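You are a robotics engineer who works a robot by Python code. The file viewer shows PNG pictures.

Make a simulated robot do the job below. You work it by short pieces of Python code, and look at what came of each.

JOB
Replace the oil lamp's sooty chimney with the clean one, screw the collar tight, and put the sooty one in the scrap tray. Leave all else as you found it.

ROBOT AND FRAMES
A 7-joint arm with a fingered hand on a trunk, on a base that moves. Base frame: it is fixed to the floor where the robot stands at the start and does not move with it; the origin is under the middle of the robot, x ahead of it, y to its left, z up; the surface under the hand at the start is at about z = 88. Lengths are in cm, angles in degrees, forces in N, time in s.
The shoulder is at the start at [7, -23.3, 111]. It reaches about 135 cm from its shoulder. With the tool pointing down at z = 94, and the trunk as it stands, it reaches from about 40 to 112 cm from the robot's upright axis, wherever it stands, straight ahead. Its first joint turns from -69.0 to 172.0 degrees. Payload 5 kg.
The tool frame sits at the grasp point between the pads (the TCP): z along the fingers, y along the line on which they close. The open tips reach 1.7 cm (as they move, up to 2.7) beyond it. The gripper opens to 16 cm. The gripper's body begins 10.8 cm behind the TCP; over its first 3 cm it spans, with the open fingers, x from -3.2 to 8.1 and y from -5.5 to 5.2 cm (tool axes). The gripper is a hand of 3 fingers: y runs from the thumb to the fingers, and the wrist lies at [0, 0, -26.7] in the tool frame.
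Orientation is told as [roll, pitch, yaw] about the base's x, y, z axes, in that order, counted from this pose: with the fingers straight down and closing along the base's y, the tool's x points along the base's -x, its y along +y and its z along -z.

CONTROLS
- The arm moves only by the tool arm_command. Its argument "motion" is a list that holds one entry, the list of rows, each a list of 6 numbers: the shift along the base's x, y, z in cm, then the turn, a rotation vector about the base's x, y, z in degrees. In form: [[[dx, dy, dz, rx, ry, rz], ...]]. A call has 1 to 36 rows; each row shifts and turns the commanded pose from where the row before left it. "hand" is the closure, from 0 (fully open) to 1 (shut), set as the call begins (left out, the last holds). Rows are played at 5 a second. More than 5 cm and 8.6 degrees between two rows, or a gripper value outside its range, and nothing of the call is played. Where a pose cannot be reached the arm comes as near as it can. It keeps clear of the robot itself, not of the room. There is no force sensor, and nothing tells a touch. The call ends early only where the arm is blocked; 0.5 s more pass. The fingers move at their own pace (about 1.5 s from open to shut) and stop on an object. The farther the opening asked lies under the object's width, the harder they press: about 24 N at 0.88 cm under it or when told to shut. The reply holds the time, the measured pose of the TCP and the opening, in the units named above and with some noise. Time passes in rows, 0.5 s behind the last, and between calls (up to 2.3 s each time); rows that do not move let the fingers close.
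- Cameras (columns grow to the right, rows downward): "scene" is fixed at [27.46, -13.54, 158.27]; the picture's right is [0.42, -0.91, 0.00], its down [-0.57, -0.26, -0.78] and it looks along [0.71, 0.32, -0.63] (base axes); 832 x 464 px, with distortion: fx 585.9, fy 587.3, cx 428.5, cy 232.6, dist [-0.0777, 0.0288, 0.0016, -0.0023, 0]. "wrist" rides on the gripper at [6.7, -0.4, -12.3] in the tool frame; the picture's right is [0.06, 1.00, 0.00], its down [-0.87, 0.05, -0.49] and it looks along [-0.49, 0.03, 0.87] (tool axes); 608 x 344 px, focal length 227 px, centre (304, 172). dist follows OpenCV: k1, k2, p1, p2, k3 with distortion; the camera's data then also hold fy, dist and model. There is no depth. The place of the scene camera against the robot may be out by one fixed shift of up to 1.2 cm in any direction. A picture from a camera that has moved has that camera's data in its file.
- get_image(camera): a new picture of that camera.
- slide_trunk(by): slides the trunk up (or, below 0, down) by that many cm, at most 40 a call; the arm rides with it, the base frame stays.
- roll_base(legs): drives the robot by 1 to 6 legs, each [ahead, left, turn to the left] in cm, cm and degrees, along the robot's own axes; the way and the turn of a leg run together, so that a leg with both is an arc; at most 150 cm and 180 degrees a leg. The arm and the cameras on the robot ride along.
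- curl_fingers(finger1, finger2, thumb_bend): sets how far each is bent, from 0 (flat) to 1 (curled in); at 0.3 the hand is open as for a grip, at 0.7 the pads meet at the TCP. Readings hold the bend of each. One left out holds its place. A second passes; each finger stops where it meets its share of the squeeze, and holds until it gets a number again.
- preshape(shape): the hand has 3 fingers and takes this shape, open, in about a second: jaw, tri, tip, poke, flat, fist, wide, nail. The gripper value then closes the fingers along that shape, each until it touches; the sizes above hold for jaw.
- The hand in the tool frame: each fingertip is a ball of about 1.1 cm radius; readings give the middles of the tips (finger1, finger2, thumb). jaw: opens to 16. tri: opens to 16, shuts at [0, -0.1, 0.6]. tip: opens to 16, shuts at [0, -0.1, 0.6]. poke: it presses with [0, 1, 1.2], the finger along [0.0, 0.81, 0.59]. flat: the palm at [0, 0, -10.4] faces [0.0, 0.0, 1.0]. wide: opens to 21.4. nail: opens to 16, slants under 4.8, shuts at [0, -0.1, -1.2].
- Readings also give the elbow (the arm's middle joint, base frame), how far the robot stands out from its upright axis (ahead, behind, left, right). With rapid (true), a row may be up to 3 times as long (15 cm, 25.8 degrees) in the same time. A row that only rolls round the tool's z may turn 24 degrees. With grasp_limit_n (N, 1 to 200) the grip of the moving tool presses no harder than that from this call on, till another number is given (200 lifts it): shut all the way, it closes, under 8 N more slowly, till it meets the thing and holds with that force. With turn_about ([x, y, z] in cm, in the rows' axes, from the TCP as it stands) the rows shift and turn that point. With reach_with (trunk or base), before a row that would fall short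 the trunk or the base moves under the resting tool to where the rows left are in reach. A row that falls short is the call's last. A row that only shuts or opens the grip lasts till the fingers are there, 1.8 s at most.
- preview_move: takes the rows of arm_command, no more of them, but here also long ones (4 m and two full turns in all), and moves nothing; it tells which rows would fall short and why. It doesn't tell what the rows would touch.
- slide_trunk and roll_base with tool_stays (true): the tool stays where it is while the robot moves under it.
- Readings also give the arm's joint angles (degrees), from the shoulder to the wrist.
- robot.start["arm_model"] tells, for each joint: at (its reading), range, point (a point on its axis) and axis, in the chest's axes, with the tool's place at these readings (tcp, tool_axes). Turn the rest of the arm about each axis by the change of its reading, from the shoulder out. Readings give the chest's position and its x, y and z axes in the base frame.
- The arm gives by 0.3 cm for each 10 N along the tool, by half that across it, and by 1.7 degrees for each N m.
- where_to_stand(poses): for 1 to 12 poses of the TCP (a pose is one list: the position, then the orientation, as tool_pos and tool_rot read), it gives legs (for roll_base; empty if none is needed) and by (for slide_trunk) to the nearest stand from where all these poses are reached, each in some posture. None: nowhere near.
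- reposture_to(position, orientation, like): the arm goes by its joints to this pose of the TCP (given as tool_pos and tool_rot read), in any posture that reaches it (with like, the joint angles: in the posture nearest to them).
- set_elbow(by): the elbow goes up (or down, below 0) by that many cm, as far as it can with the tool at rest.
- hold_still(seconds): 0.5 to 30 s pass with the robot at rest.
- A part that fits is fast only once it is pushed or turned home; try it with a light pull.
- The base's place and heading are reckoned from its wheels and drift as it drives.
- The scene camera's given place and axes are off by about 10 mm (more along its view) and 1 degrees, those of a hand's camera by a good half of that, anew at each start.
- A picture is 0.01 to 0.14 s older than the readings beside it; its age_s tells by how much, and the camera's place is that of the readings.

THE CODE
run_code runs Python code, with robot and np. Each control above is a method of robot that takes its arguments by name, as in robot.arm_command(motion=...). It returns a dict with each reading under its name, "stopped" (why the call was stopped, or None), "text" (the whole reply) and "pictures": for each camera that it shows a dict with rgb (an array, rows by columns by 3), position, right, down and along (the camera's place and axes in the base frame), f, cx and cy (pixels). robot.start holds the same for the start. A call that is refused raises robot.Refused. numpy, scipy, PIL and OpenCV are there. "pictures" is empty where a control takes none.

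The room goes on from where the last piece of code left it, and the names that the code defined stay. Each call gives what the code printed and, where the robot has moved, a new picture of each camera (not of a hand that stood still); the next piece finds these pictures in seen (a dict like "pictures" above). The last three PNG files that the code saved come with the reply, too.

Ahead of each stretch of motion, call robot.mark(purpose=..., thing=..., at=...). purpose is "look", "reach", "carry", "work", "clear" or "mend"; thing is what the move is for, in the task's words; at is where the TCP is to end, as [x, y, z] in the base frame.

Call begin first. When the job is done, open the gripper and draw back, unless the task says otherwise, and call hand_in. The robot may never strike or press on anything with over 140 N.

Request:
begin()

```text
The code runs in /workdir/runs/start0.
time: 0.0
tool_pos: [67.12, 17.76, 122.51]
tool_rot: [0.1, 0.0, -0.1]
grip_width: 16.01
shape: jaw
bend: [0.3, 0.3, 0.3]
fingertips: [[1.51, 8.96, 0.71], [-1.42, 8.98, 0.74], [-0.07, -9.24, 0.44]]
joint angles: [142.2, -0.6, -108.5, 80.2, -83.7, 54.2, 74.9]
elbow: [42.24, -19.04, 154.25]
trunk travel left (down, up): [-50.0, 44.0]
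robot x, y, heading: [0.07, 0.3, 0.2]
stands out: [73.2, 28.0, 28.1, 31.0]
chest position: [0.47, -0.11, 110.94]
chest axes: [[1.0, 0.0, -0.004], [0.0, 1.0, 0.001], [0.004, -0.001, 1.0]]
at 0 s; pictures: scene, wrist
```

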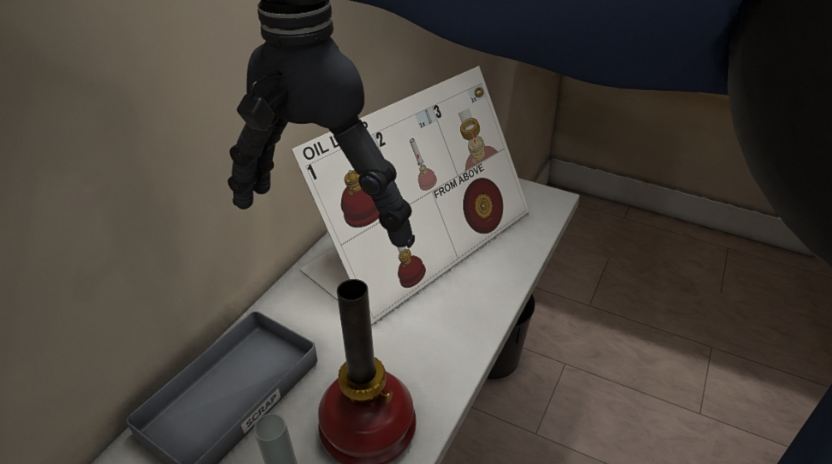

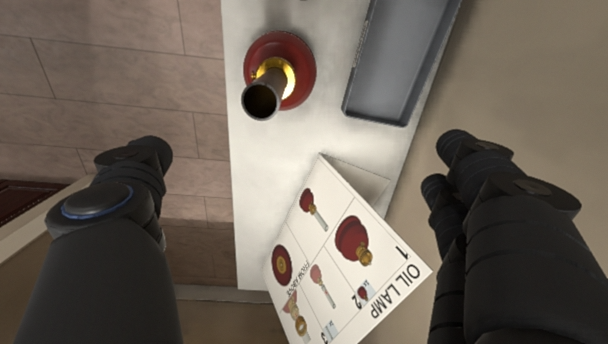

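```python
from PIL import Image
import cv2
print(robot.start.keys())
for k,v in robot.start.items():
    if k not in('pictures','text'): print(k,v)
P=robot.start['pictures']
for c in P:
    print(c,{k:v for k,v in P[c].items() if k!='rgb'})
def crop(im,box,s,name):
    Image.fromarray(im).crop(box).resize((int((box[2]-box[0])*s),int((box[3]-box[1])*s)),Image.BICUBIC).save(name)
crop(P['scene']['rgb'],(280,50,550,330),4,'a.png')
crop(P['scene']['rgb'],(200,260,460,464),5,'b.png')
crop(P['wrist']['rgb'],(200,0,480,344),4,'c.png')
```

```text
dict_keys(['stopped', 'text', 'time', 'tool_pos', 'tool_rot', 'grip_width', 'shape', 'bend', 'fingertips', 'joint angles', 'elbow', 'trunk travel left (down, up)', 'robot x, y, heading', 'stands out', 'chest position', 'chest axes', 'pictures', 'arm_model'])
stopped None
time 0.0
tool_pos [67.12, 17.76, 122.51]
tool_rot [0.1, 0.0, -0.1]
grip_width 16.01
shape jaw
bend [0.3, 0.3, 0.3]
fingertips [[1.51, 8.96, 0.71], [-1.42, 8.98, 0.74], [-0.07, -9.24, 0.44]]
joint angles [142.2, -0.6, -108.5, 80.2, -83.7, 54.2, 74.9]
elbow [42.24, -19.04, 154.25]
trunk travel left (down, up) [-50.0, 44.0]
robot x, y, heading [0.07, 0.3, 0.2]
stands out [73.2, 28.0, 28.1, 31.0]
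chest position [0.47, -0.11, 110.94]
chest axes [[1.0, 0.0, -0.004], [0.0, 1.0, 0.001], [0.004, -0.001, 1.0]]
arm_model {'at': [142.22, -0.57, -108.48, 80.15, -83.66, 54.24, 74.87], 'range': [[-66.0, 170.0], [-23.0, 147.0], [-147.0, 147.0], [2.0, 144.0], [-84.0, 84.0], [-115.0, 115.0], [-172.0, 172.0]], 'point': [[6.56, -14.41, 0.09], [6.56, -23.21, 0.1], [16.83, -23.03, 13.46], [41.71, -19.03, 43.87], [58.5, 20.1, 44.27], [65.92, 18.1, 38.81], [65.96, 18.1, 33.31]], 'axis': [[0.0, -1.0, 0.001], [0.7928, -0.0006, -0.6094], [0.6094, 0.0108, 0.7928], [-0.7539, 0.3176, 0.5752], [0.5584, -0.1516, 0.8156], [0.2609, 0.9654, 0.0008], [0.007, -0.0011, -1.0]], 'slides': [False, False, False, False, False, False, False], 'tcp': [66.11, 18.08, 12.14], 'tool_axes': [[-1.0, -0.0002, -0.007], [-0.0002, 1.0, -0.0011], [0.007, -0.0011, -1.0]]}
scene {'position': array([ 27.46, -13.54, 158.27]), 'right': array([ 0.4175, -0.9087,  0.    ]), 'down': array([-0.5729, -0.2632, -0.7762]), 'along': array([ 0.7053,  0.324 , -0.6305]), 'f': 585.9, 'cx': 428.5, 'cy': 232.6, 'fy': 587.3, 'dist': array([-0.0777,  0.0288,  0.0016, -0.0023,  0.    ]), 'model': 'radial', 'age_s': 0.024}
wrist {'position': array([ 60.43,  17.33, 134.96]), 'right': array([-0.062 ,  0.998 ,  0.0018]), 'down': array([0.8701, 0.0532, 0.49  ]), 'along': array([ 0.4889,  0.0319, -0.8717]), 'f': 226.7, 'cx': 304.0, 'cy': 172.0, 'age_s': 0.043}
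at 0 s; pictures: a.png, b.png, c.png
```

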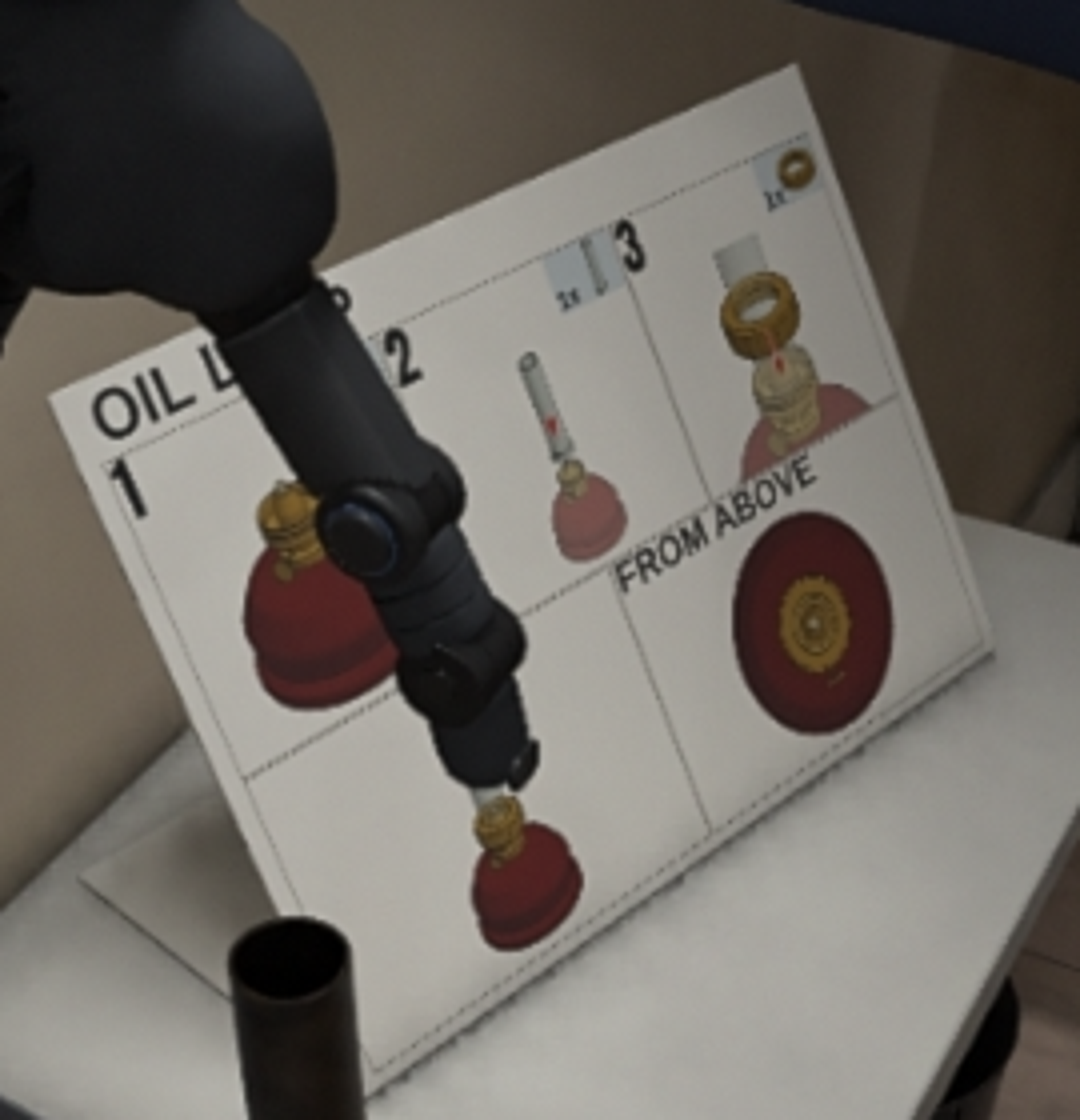

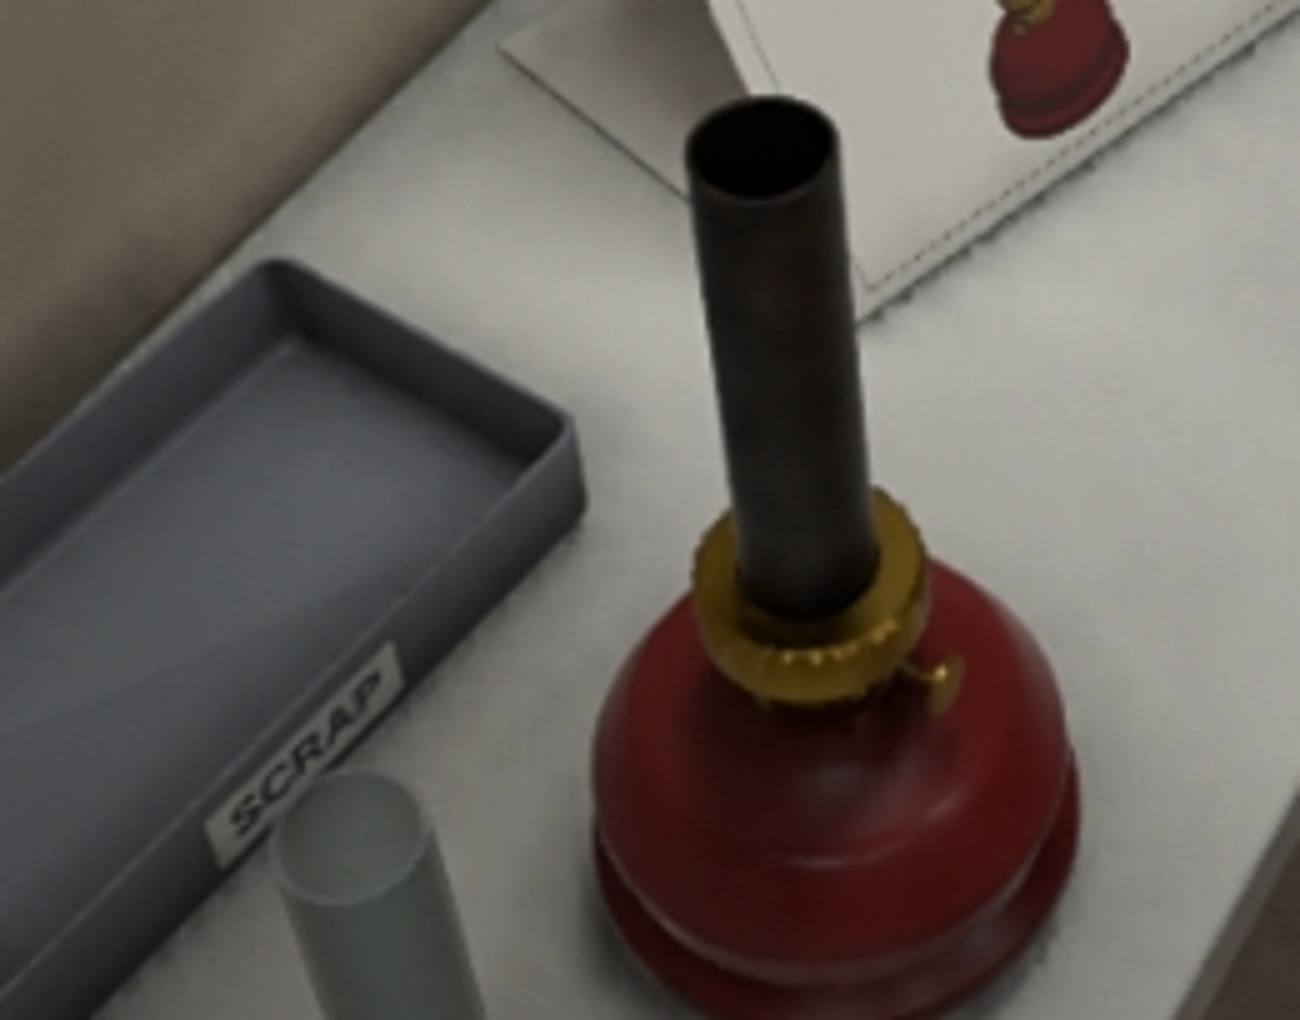

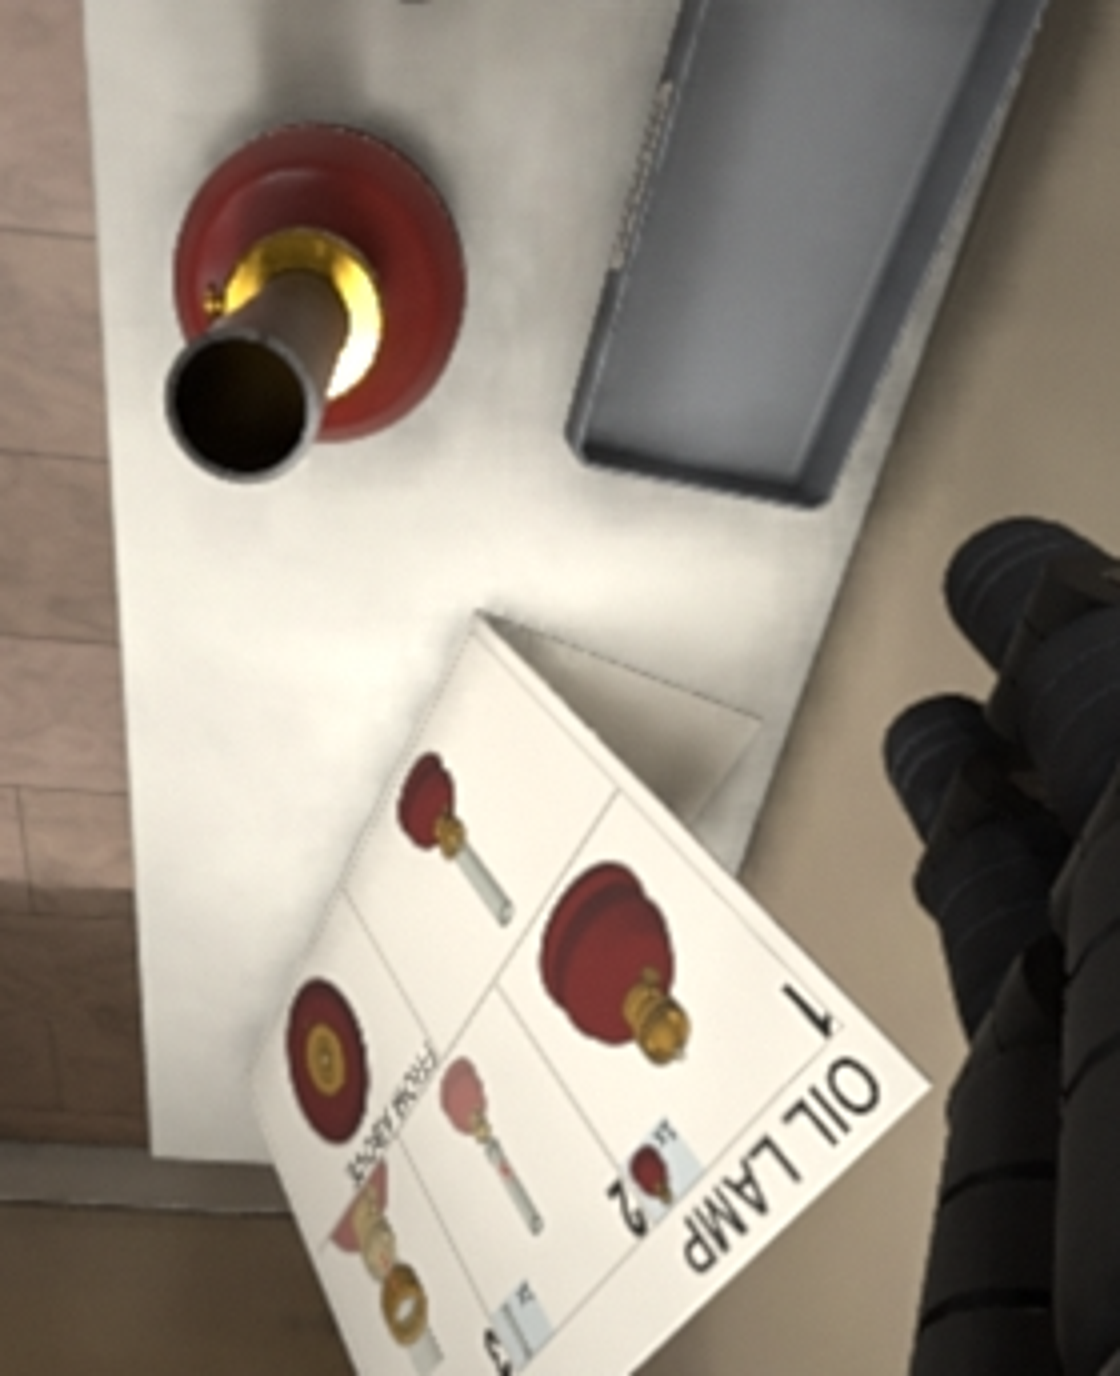

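```python
def grab(cam,n=6):
    ims=[]
    for i in range(n):
        r=robot.get_image(camera=cam); p=r['pictures'][cam]; ims.append(p['rgb'].astype(float))
    p=dict(p); p['rgb']=np.mean(ims,0).round().astype(np.uint8); p['tool_pos']=r.get('tool_pos'); p['tool_rot']=r.get('tool_rot')
    return p
def ray(p,u,v):
    fy=p.get('fy',p['f'])
    if 'dist' in p:
        K=np.array([[p['f'],0,p['cx']],[0,fy,p['cy']],[0,0,1.]])
        x,y=cv2.undistortPoints(np.array([[[u,v]]],float),K,np.array(p['dist'],float))[0,0]
    else: x,y=(u-p['cx'])/p['f'],(v-p['cy'])/fy
    d=x*p['right']+y*p['down']+p['along']; return d/np.linalg.norm(d)
def proj(p,X):
    X=np.atleast_2d(np.array(X,float))-p['position']
    c=np.stack([X@p['right'],X@p['down'],X@p['along']],1)
    x,y=c[:,0]/c[:,2],c[:,1]/c[:,2]
    if 'dist' in p:
        k1,k2,p1,p2,k3=p['dist']; r2=x*x+y*y; R=1+k1*r2+k2*r2**2+k3*r2**3
        x,y=x*R+2*p1*x*y+p2*(r2+2*x*x), y*R+p1*(r2+2*y*y)+2*p2*x*y
    return np.stack([p['f']*x+p['cx'],p.get('fy',p['f'])*y+p['cy']],1)
def onz(p,u,v,z):
    d=ray(p,u,v); return p['position']+d*(z-p['position'][2])/d[2]
def tri(obs):
    A=np.zeros((3,3));b=np.zeros(3)
    for p,u,v in obs:
        d=ray(p,u,v);M=np.eye(3)-np.outer(d,d);A+=M;b+=M@p['position']
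    X=np.linalg.solve(A,b)
    return X.round(2),[round(float(np.linalg.norm(np.cross(X-p['position'],ray(p,u,v)))),2) for p,u,v in obs]
S0=grab('scene');W0=grab('wrist')
print(W0['position'],W0['tool_pos'])
print('chim top',tri([(S0,200+762/5,260+149/5),(W0,200+243/4,405/4)]))
print('card corner',tri([(S0,200+860/5,260+322/5),(W0,200+477/4,610/4)]))
print('card foot',tri([(S0,200+498/5,260+47/5),(W0,200+762/4,717/4)]))
print('card top',tri([(S0,280+48/4,50+397/4),(W0,200+932/4,1086/4)]))
print('tray c1',tri([(S0,200+570/5,260+418/5),(W0,200+578/4,460/4)]))
print('tray c2',tri([(S0,200+275/5,260+260/5),(W0,200+826/4,503/4)]))
print('knob',tri([(S0,200+945/5,260+683/5),(W0,200+211/4,302/4)]))
print('table corner',tri([(S0,579,195),(W0,200+152/4,1157/4)]))
def gam(im,g=0.6): return (255*(im/255.)**g).astype(np.uint8)
crop(gam(S0['rgb']),(300,330,430,464),8,'a.png')
crop(gam(S0['rgb']),(390,70,520,200),8,'b.png')
crop(gam(S0['rgb']),(0,0,832,464),2,'c.png')
```

```text
[ 60.43  17.33 134.96] None
chim top (array([ 65.58,  13.39, 112.78]), [0.23, 0.23])
card corner (array([82.69, 22.28, 85.8 ]), [0.23, 0.23])
card foot (array([89.22, 41.17, 85.36]), [0.28, 0.28])
card top (array([101.63,  48.15, 102.49]), [0.11, 0.11])
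tray c1 (array([72.13, 25.97, 90.56]), [0.2, 0.2])
tray c2 (array([73.72, 38.58, 90.29]), [0.52, 0.52])
knob (array([65.31,  9.43, 95.92]), [0.12, 0.12])
table corner (array([133.1 ,  -0.38,  87.08]), [0.75, 0.75])
at 0 s; pictures: a.png, b.png, c.png
```

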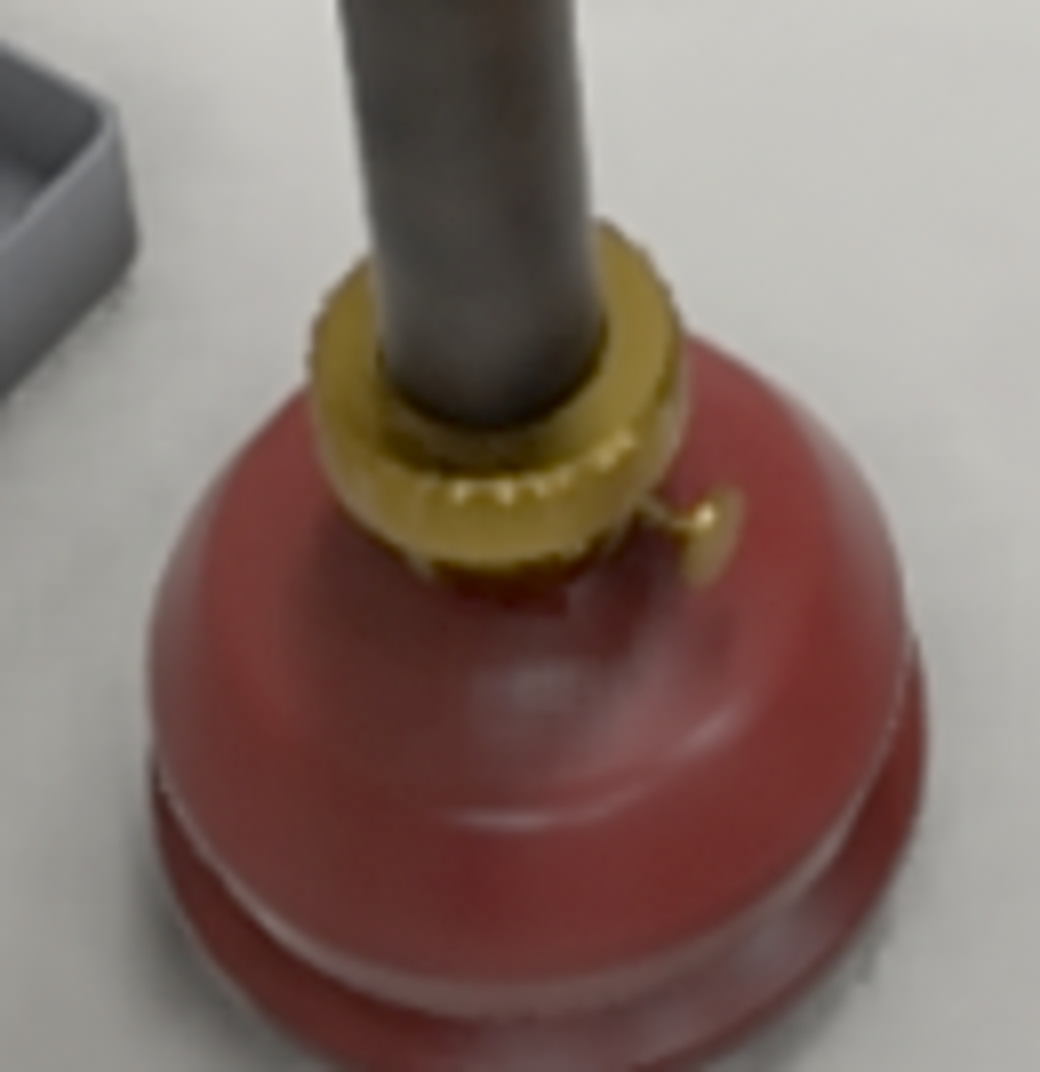

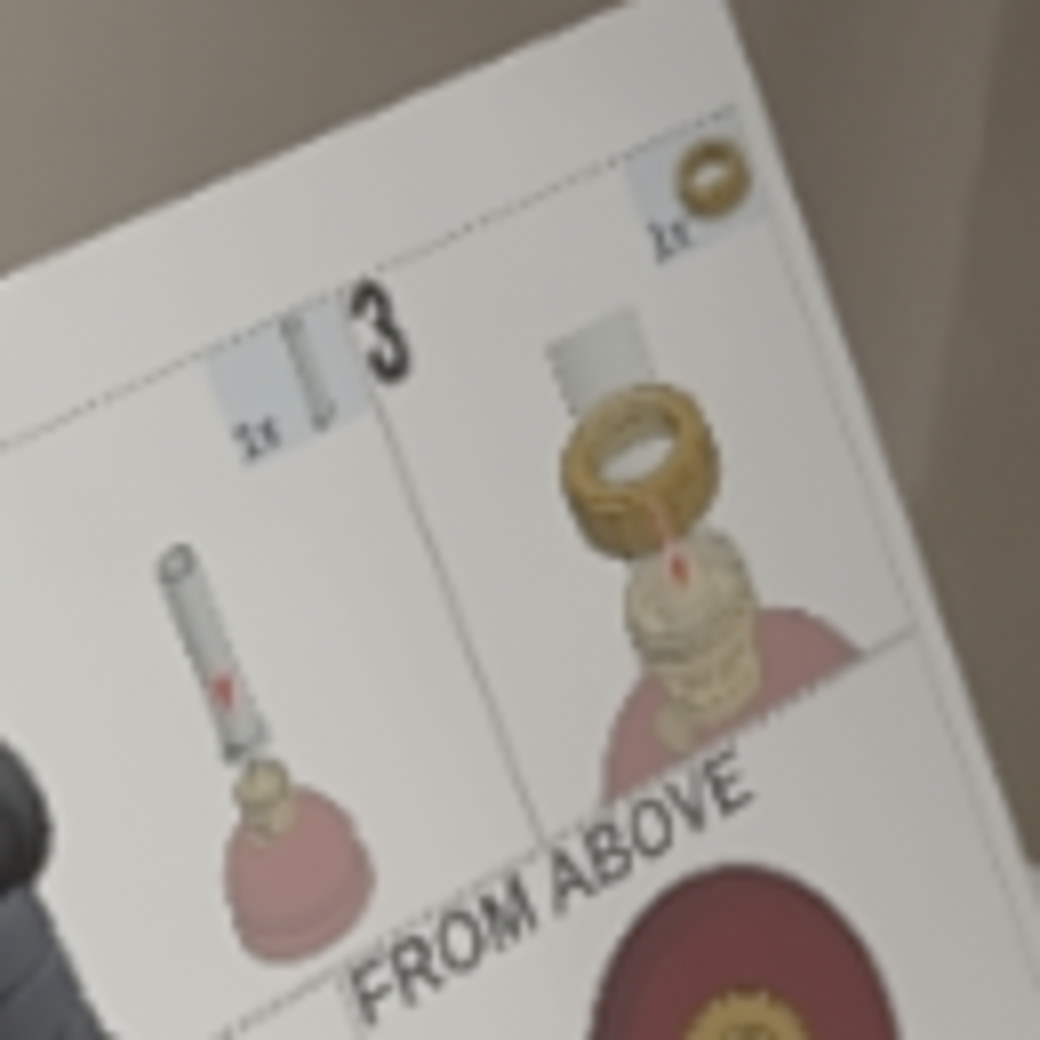

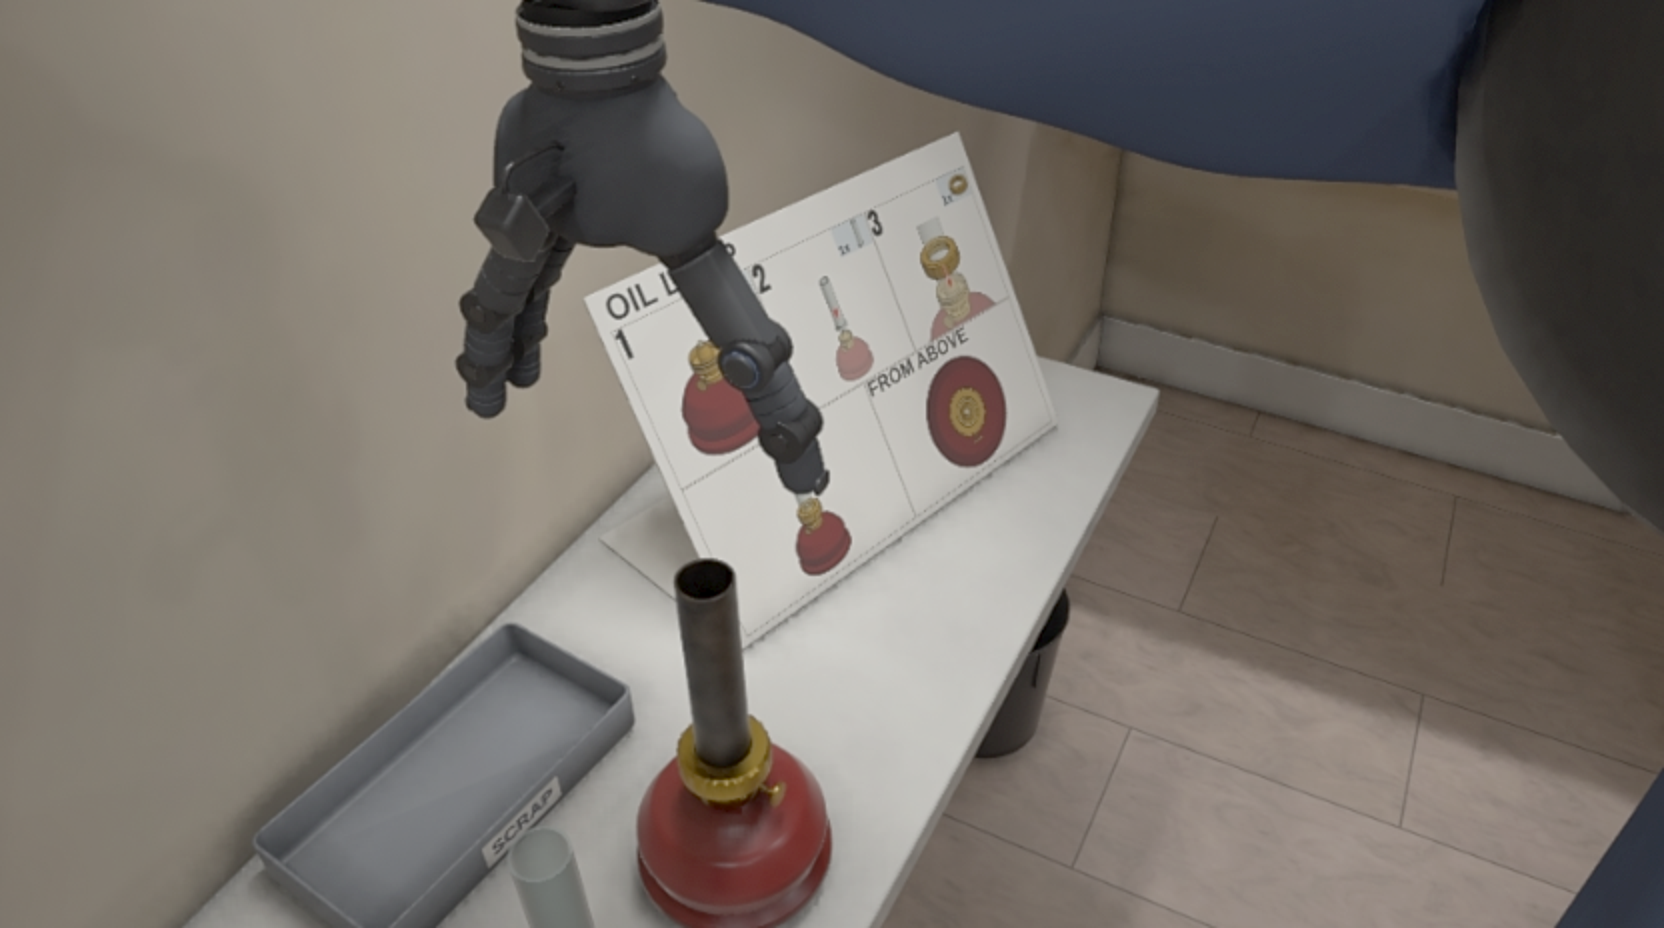

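```python
from PIL import ImageDraw
def zoom(p,box,s,name,g=0.7,pts=None,curves=None,step=10):
    im=p['rgb'] if isinstance(p,dict) else p
    I=Image.fromarray(gam(im,g)).crop(box).resize((int((box[2]-box[0])*s),int((box[3]-box[1])*s)),Image.BICUBIC)
    d=ImageDraw.Draw(I)
    T=lambda u,v:((u+0.5-box[0])*s,(v+0.5-box[1])*s)
    for u in range((box[0]//step+1)*step,box[2],step):
        x,_=T(u,0); d.line([(x,0),(x,8)],fill='cyan'); d.text((x+2,8),str(u),fill='cyan')
    for v in range((box[1]//step+1)*step,box[3],step):
        _,y=T(0,v); d.line([(0,y),(8,y)],fill='cyan'); d.text((10,y-5),str(v),fill='cyan')
    if pts is not None:
        for u,v in pts:
            x,y=T(u,v); d.line([(x-5,y),(x+5,y)],fill='lime'); d.line([(x,y-5),(x,y+5)],fill='lime')
    if curves is not None:
        for c in curves:
            for u,v in c:
                x,y=T(u,v); d.ellipse([x-1,y-1,x+1,y+1],fill='lime')
    I.save(name)
def circ(c,r,n=48):
    t=np.linspace(0,2*np.pi,n,endpoint=False); return np.array(c,float)+r*np.stack([np.cos(t),np.sin(t),0*t],1)
from scipy.spatial.transform import Rotation as Rot
R0=np.diag([-1.,1,-1])
def Rtool(rpy): return Rot.from_euler('xyz',rpy,degrees=True).as_matrix()@R0
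st=robot.start
tips=np.array(st['tool_pos'])+np.array(st['fingertips'])@Rtool(st['tool_rot']).T
print(tips, proj(S0,tips), proj(W0,tips))
zoom(S0,(220,150,430,260),6,'a.png',pts=proj(S0,tips))
zoom(W0,(225,15,335,130),10,'b.png')
zoom(W0,(0,0,608,344),2.5,'c.png',pts=proj(W0,tips),step=20)
```

```text
[[ 65.62564258  26.72384733 121.81563922]
 [ 68.55567312  26.73878582 121.78567418]
 [ 67.17387442   8.52067392 122.05387384]] [[237.46694694 194.1046294 ]
 [254.29528708 180.40943295]
 [393.47896157 228.0717088 ]] [[447.16484162 149.48094211]
 [431.50780531 188.04592206]
 [157.28153924 157.30420742]]
at 0 s; pictures: a.png, b.png, c.png
```

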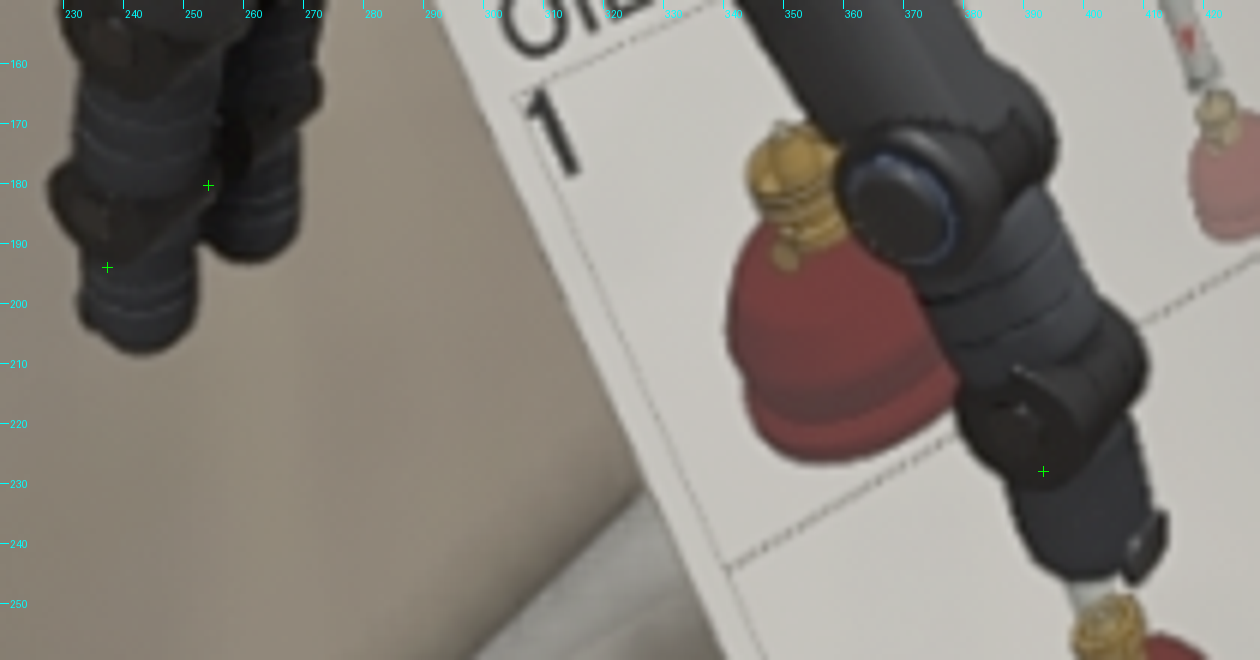

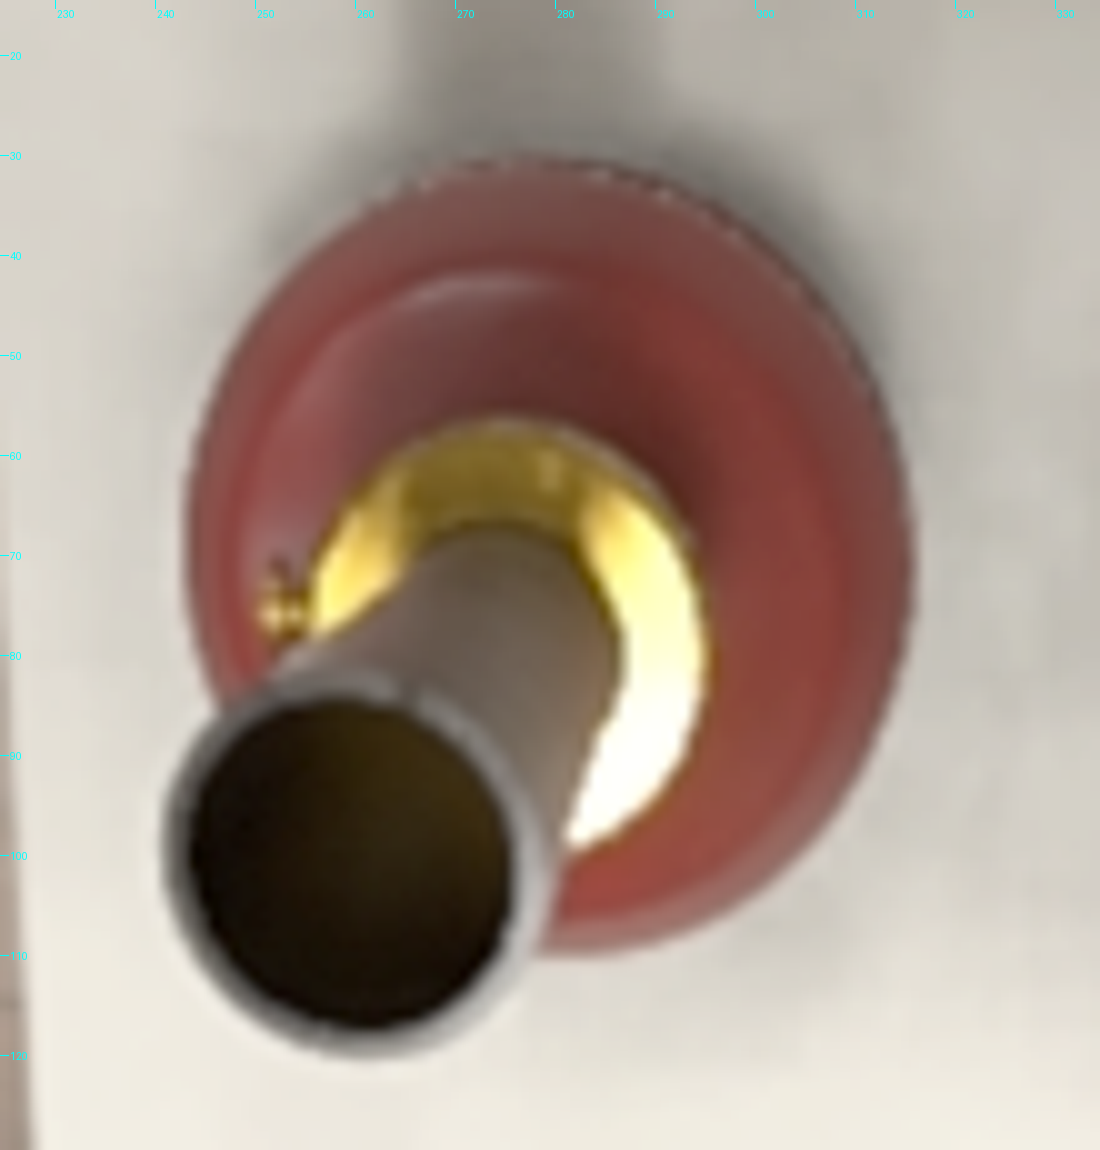

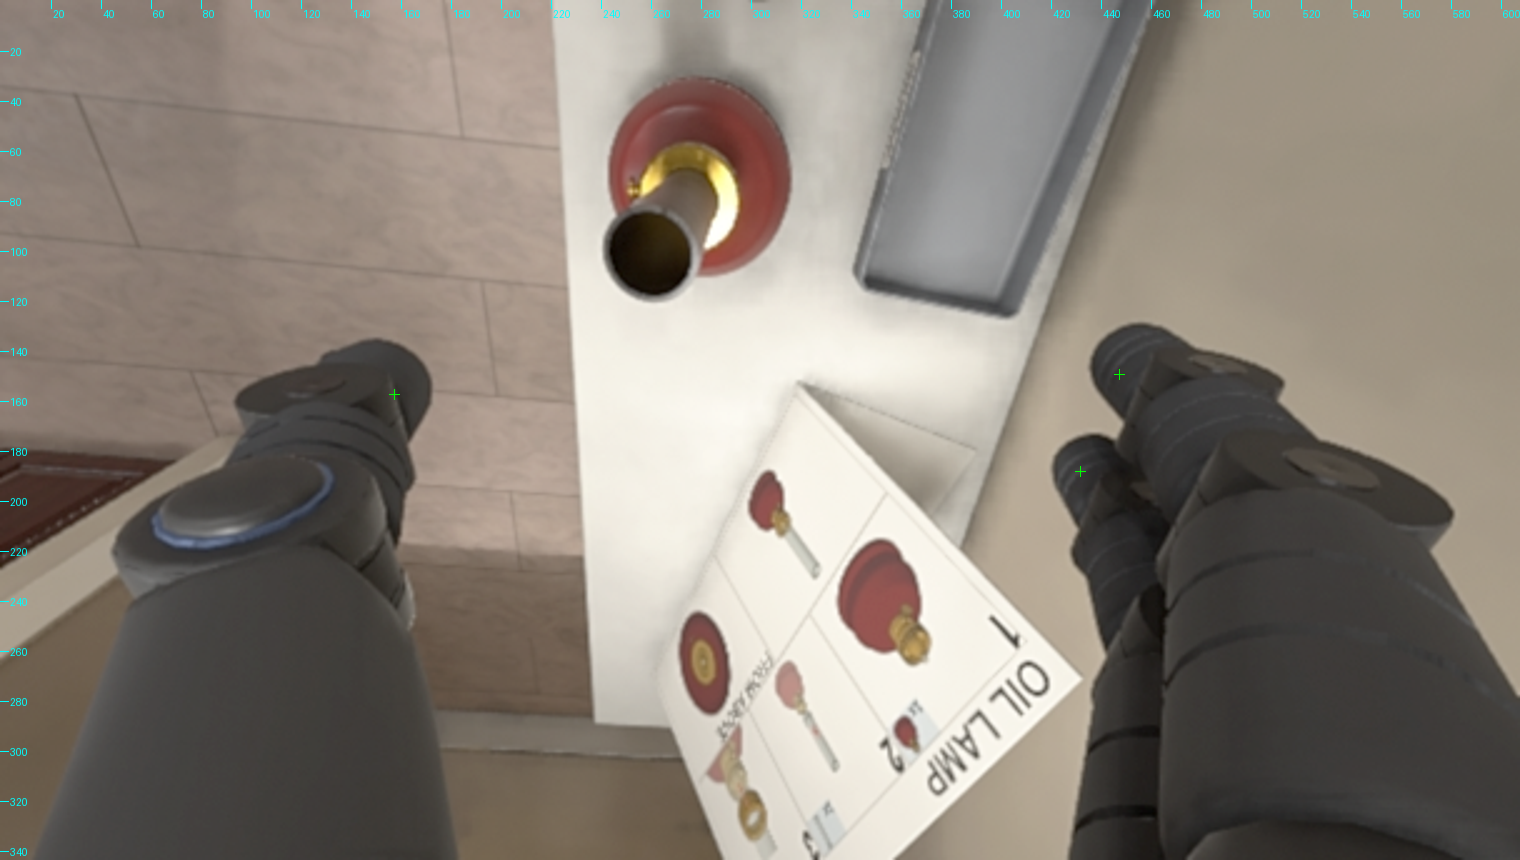

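```python
from scipy.optimize import least_squares
def adj(p,d):
    # d: rotvec (deg) and shift (cm) in camera axes
    q=dict(p); M=np.stack([p['right'],p['down'],p['along']],1)
    M2=M@Rot.from_rotvec(np.radians(d[:3])).as_matrix()
    q['right'],q['down'],q['along']=M2.T; q['position']=p['position']+M@np.array(d[3:6]); return q
sp=lambda x,y:(200+x/5-0.5,260+y/5-0.5)
wp=lambda x,y:(200+x/4-0.5,y/4-0.5)
pairs={'top':(sp(762,149),(259.8,100.8)),'cardc':(sp(860,322),wp(477,610)),'cardf':(sp(498,47),wp(762,717)),
 'cardt':((280+48/4-.5,50+397/4-.5),wp(932,1086)),'t1':(sp(570,418),wp(580,458)),'t2':(sp(275,260),wp(826,503)),
 'knob':(sp(945,683),wp(211,302)),'tab':((578.6,195),wp(152,1157)),'collar':((361.7,373.3),(275.0,79.0)),
 'above':((280+815/4-.5,50+624/4-.5),wp(324,1060))}
names=list(pairs)
X0=np.array([tri([(S0,*pairs[n][0]),(W0,*pairs[n][1])])[0] for n in names])
def res(x):
    s=adj(S0,x[:6]);w=adj(W0,x[6:12]);zt=x[12];X=x[13:].reshape(-1,3);r=[]
    r+=list(x[:3]/0.7)+list(x[3:6]/0.8)+list(x[6:9]/0.4)+list(x[9:12]/0.35)+[(zt-88)/0.7]
    for n,Xi in zip(names,X):
        r+=list((proj(s,Xi)[0]-pairs[n][0])/0.8)+list((proj(w,Xi)[0]-pairs[n][1])/0.8)
        if n in('cardc','cardf','tab'): r.append((Xi[2]-zt)/0.2)
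    D=dict(zip(names,X)); r+=list((D['top']-D['collar'])[:2]/0.08); r.append((D['t1'][2]-D['t2'][2])/0.15)
    r+=list(((proj(s,tips)-np.array([(243,199),(260.5,184.5),(400,236)]))/1.5).ravel())
    r+=list(((proj(w,tips)-np.array([(455,147),(437,189),(151,155)]))/4).ravel())
    return np.array(r)
o=least_squares(res,np.r_[np.zeros(12),88,X0.ravel()])
print(o.x[:13].round(2),o.cost); 
for n,X in zip(names,o.x[13:].reshape(-1,3)): print(n,X.round(2))
print(o.fun.round(1))
dS,dW=o.x[:6],o.x[6:12]
s=adj(S0,dS);w=adj(W0,dW);D=dict(zip(names,o.x[13:].reshape(-1,3)))
cs=[circ(D['top'],1.7),circ(D['collar'],2.95),circ(D['collar']-[0,0,2],2.95),circ([*D['top'][:2],o.x[12]],6.8)]
zoom(s,(300,270,430,464),6,'a.png',curves=[proj(s,c) for c in cs])
zoom(w,(225,15,335,130),10,'b.png',curves=[proj(w,c) for c in cs])
```

```text
[ 1.400e-01 -1.000e-01 -4.200e-01 -5.000e-01 -5.300e-01 -1.200e-01
  6.000e-02  2.900e-01  7.000e-02 -1.600e-01  1.100e-01  5.300e-01
  8.855e+01] 6.187579288589461
top [ 65.35  13.66 113.94]
cardc [81.37 21.96 88.53]
cardf [87.16 39.73 88.59]
cardt [ 85.83  36.01 114.83]
t1 [71.54 25.8  92.35]
t2 [72.95 37.77 92.33]
knob [65.26  9.83 97.04]
tab [131.12   0.35  88.57]
collar [65.35 13.6  99.41]
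above [111.04  14.51  94.66]
[ 0.2 -0.1 -0.6 -0.6 -0.7 -0.2  0.2  0.7  0.2 -0.5  0.3  1.5  0.8 -0.
  0.2 -0.6  0.1 -0.6  0.2 -0.7  0.6 -0.1  0.4  0.5  0.6  0.3  0.2  0.
 -0.   0.  -0.   0.3  0.2  0.4  0.  -0.5 -0.4 -0.6 -0.1  0.2 -0.1  0.2
 -0.2  0.2 -0.2  0.3 -0.5  0.1 -0.3 -0.   0.7  0.2  0.1 -0.2  0.  -0.2
  0.   0.7  0.1  0.5  0.1  0.   0.6 -0.2 -0.9 -0.3  0.  -0.  -0.5  0.4
  0.1]
at 0 s; pictures: a.png, b.png
```

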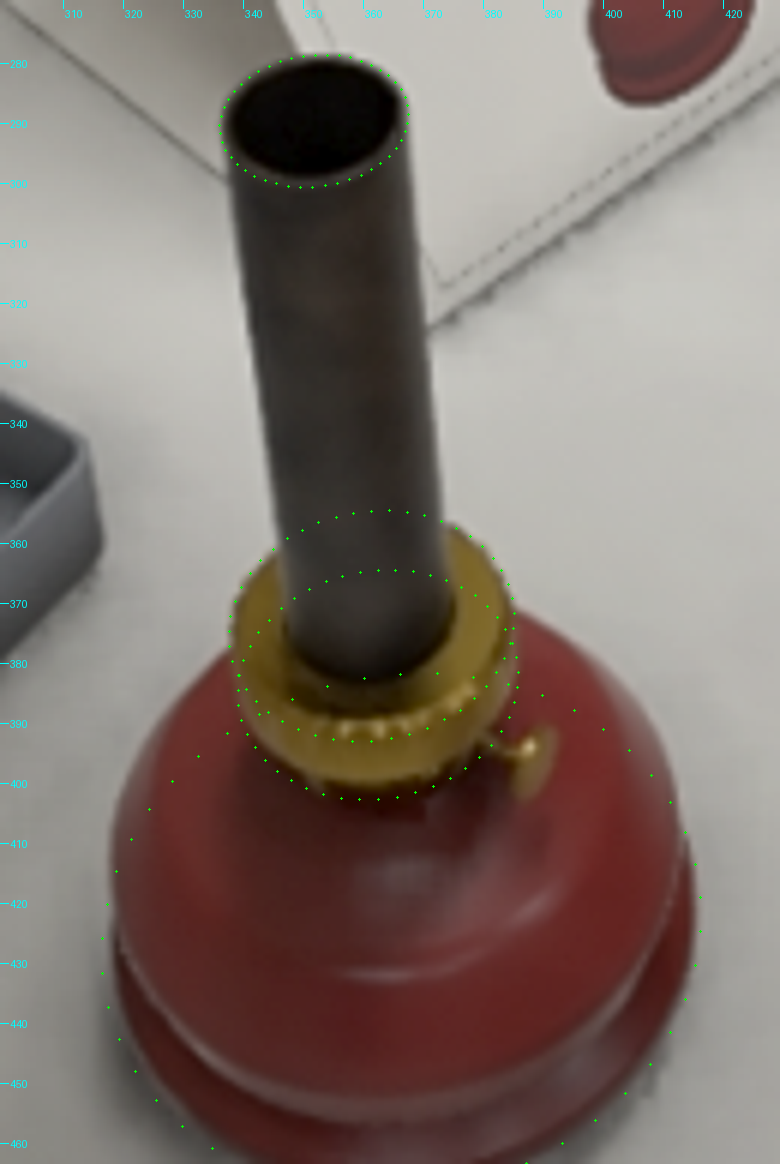

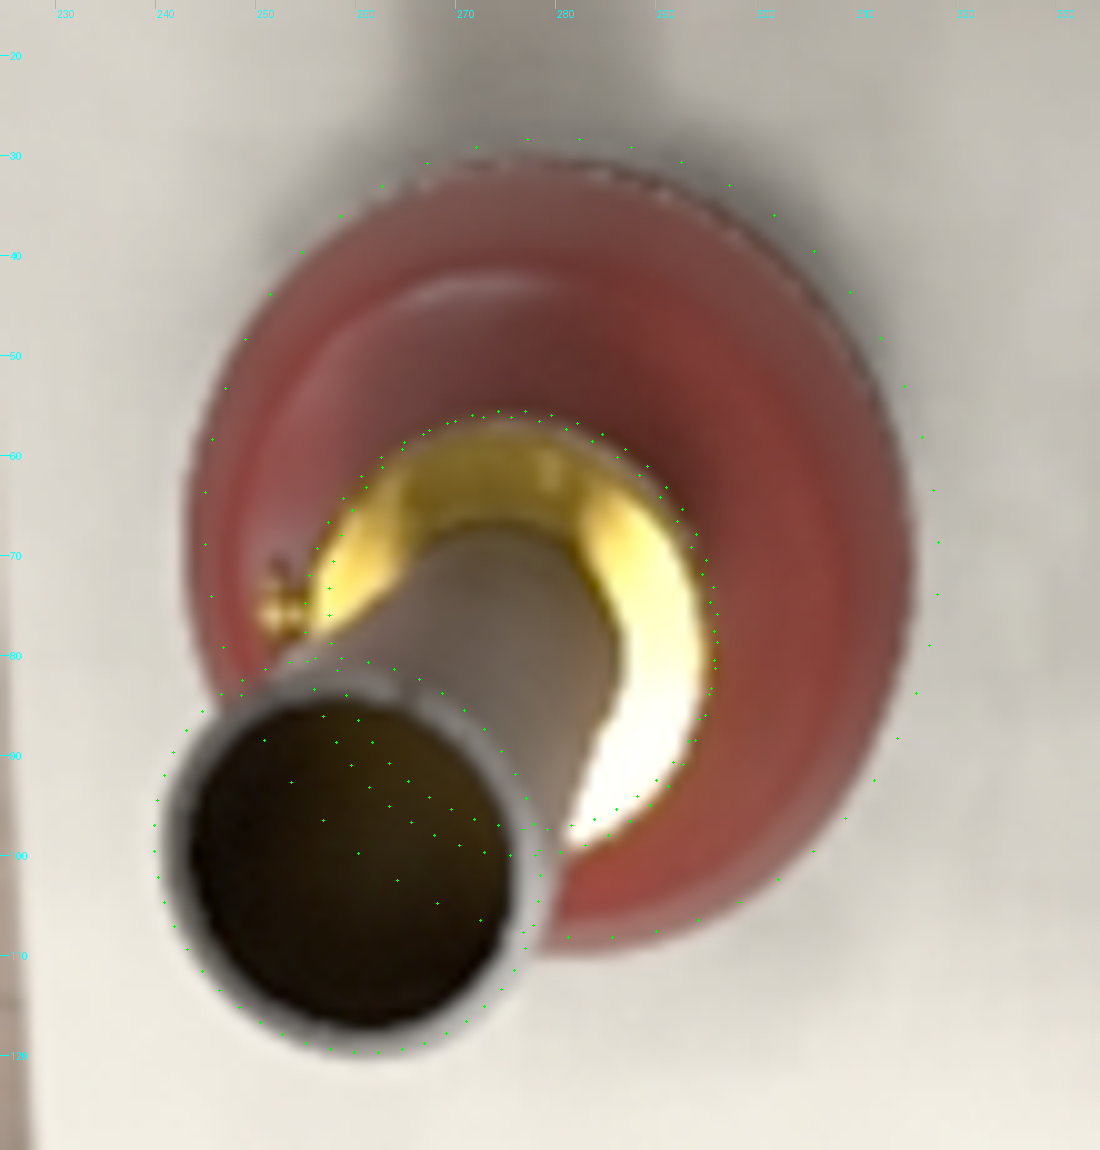

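```python
L=np.array([65.38,13.6]); ZT=88.4
for z in (103,103.7,104.5): print('clean top',z,onz(s,270,427,z).round(2))
print('tray',onz(s,127.5,422,92.3).round(1),onz(s,315,343,92.3).round(1),onz(s,255,312,92.3).round(1))
print('front edge',onz(s,437,463,ZT).round(1),onz(s,579,201,ZT).round(1),'back',onz(s,92,463,ZT).round(1),onz(s,325,233,ZT).round(1))
print('card right',onz(s,528,213,ZT).round(1))
cmdP=np.array(st['tool_pos']); cmdR=Rtool(st['tool_rot'])
def rows_from(P0,Rm0,poses):
    rows=[]
    for P1,Rm1 in poses:
        rows.append([*(np.array(P1)-P0),*np.degrees(Rot.from_matrix(Rm1@Rm0.T).as_rotvec())]); P0,Rm0=np.array(P1,float),Rm1
    return [[float(round(v,4)) for v in r] for r in rows]
def gp(c,yaw,tilt=27,g=(0,0,1.3),roll=0):
    Rm=Rtool([roll,-tilt,yaw]); return np.array(c,float)-Rm@np.array(g,float),Rm
C=[*L,99.2]
for y0,y1 in((-50,130),(0,180),(-90,220)):
    poses=[gp([*L,108],y0)]+[gp(C,y) for y in np.arange(y0,y1+1,10)]
    r=robot.preview_move(motion=[rows_from(cmdP,cmdR,poses)]); print(y0,y1,r['text'])
```

```text
clean top 103 [ 52.55  17.32 103.  ]
clean top 103.7 [ 52.24  16.94 103.7 ]
clean top 104.5 [ 51.88  16.51 104.5 ]
tray [49.7 40.4 92.3] [71.7 25.7 92.3] [72.9 37.6 92.3]
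front edge [64.1  2.5 88.4] [129.2  -0.2  88.4] back [44.4 43.  88.4] [97.9 41.3 88.4]
card right [120.7   8.2  88.4]
-50 130 every row is in reach
fingertips at the last pose, as now bent (base frame): [[59.3, 6.8, 99.2], [57.6, 8.8, 100.5], [72.5, 19.4, 100.1]]
0 180 every row is in reach
fingertips at the last pose, as now bent (base frame): [[66.8, 4.8, 99.2], [64.1, 4.8, 100.5], [65.5, 23.0, 100.1]]
-90 220 would fall short: row 1, 2, 32 (row 1: the arm would meet the robot's body; short by 2.3 cm and 15.0 degrees; another posture of the arm reaches the last pose; with reach_with the robot looks for a place from which the rows are in reach)
fingertips at the last pose, as now bent (base frame): [[72.2, 7.9, 99.2], [70.2, 6.2, 100.5], [59.6, 21.1, 100.1]]
at 0 s; pictures: scene, wrist
```

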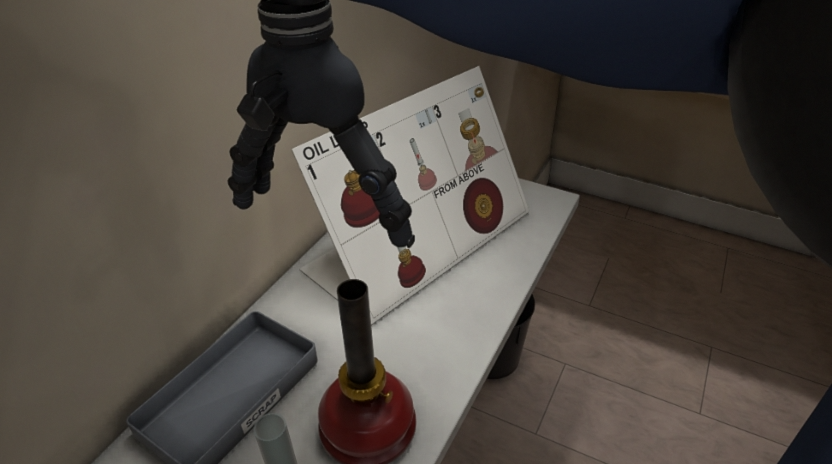

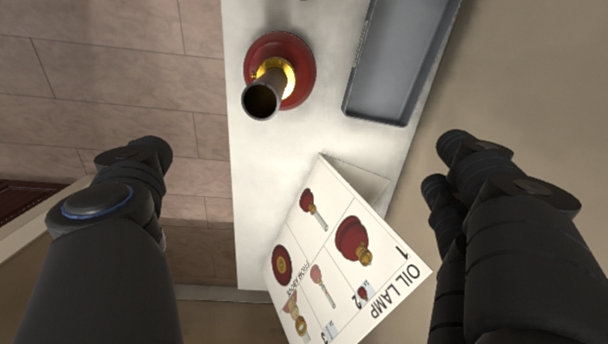

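```python
from scipy.spatial.transform import Slerp
from scipy.interpolate import CubicSpline
last=st
def show(r):
    print('t',r.get('time'),'stop',r.get('stopped'),'pos',r['tool_pos'],'rot',r['tool_rot'],'w',r['grip_width'],'bend',r['bend'])
    print('  tips',r['fingertips'],'q',r['joint angles'],'elbow',r['elbow'],'chest',r['chest position'])
    print('  cmd',cmdP.round(2),Rot.from_matrix(cmdR@R0).as_euler('xyz',degrees=True).round(1))
def play(poses,**kw):
    global cmdP,cmdR,last
    for i in range(0,len(poses),36):
        ch=poses[i:i+36]
        r=robot.arm_command(motion=[rows_from(cmdP,cmdR,ch)],**(kw if i==0 else {}))
        cmdP,cmdR=np.array(ch[-1][0],float),ch[-1][1]; last=r
        if r['stopped']:
            print('STOPPED',r['text']); break
    show(r); return r
def path(way,v=3.0,w=7.0,ease=True,start=None):
    # smooth path through way points, from the commanded pose
    pts=[start or (cmdP,cmdR)]+list(way)
    Ps=np.array([p for p,_ in pts],float); Rs=Rot.from_matrix([m for _,m in pts])
    seg=[max(np.linalg.norm(Ps[i+1]-Ps[i])/v,np.degrees((Rs[i+1]*Rs[i].inv()).magnitude())/w,1e-3) for i in range(len(pts)-1)]
    T=np.r_[0,np.cumsum(seg)]
    from scipy.interpolate import PchipInterpolator
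    f=PchipInterpolator(T,Ps); sl=Slerp(T,Rs)
    n=int(np.ceil(T[-1]))+(1 if ease else 0)
    while True:
        k=np.ones(n)
        if ease and n>=3: k[0]=0.6;k[-1]=0.45
        ts=np.minimum(np.cumsum(k)/k.sum()*T[-1],T[-1])
        out=[(f(t),sl(t).as_matrix()) for t in ts]
        rw=np.array(rows_from(pts[0][0],pts[0][1],out))
        if np.linalg.norm(rw[:,:3],axis=1).max()<4.9 and np.linalg.norm(rw[:,3:],axis=1).max()<8.5: return out
        n+=1
def snap(n=5):
    a=grab('scene',n);b=grab('wrist',n)
    for p in (a,b): p['st']={k:last[k] for k in('tool_pos','tool_rot','fingertips','grip_width')}
    return a,b
for p in (S0,W0): p['st']={k:st[k] for k in('tool_pos','tool_rot','fingertips','grip_width')}
robot.mark(purpose='reach',thing='collar',at=[65.0,14.0,100.4])
play(path([(np.array([60.5,16.5,118.5]),Rtool([0,-3,-5]))]),hand=0.38)
S1,W1=snap()
print(S1['position'],W1['position'])
zoom(W1,(160,0,440,220),4.5,'a.png')
zoom(S1,(200,150,450,464),4,'b.png')
```

```text
t 2.0 stop None pos [60.36, 16.59, 118.69] rot [-0.2, -2.9, -4.9] w 9.71 bend [0.45, 0.45, 0.46]
  tips [[1.53, 5.98, 0.63], [-1.51, 6.07, 0.61], [-0.04, -6.07, 0.53]] q [145.7, 4.4, -107.2, 96.9, -70.9, 50.5, 97.9] elbow [39.69, -24.2, 156.89] chest [0.3, -0.13, 110.79]
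  cmd [ 60.5  16.5 118.5] [ 0. -3. -5.]
[ 27.46 -13.54 158.27] [ 53.1   16.87 130.81]
at 2 s; pictures: scene, wrist, a.png, b.png
```

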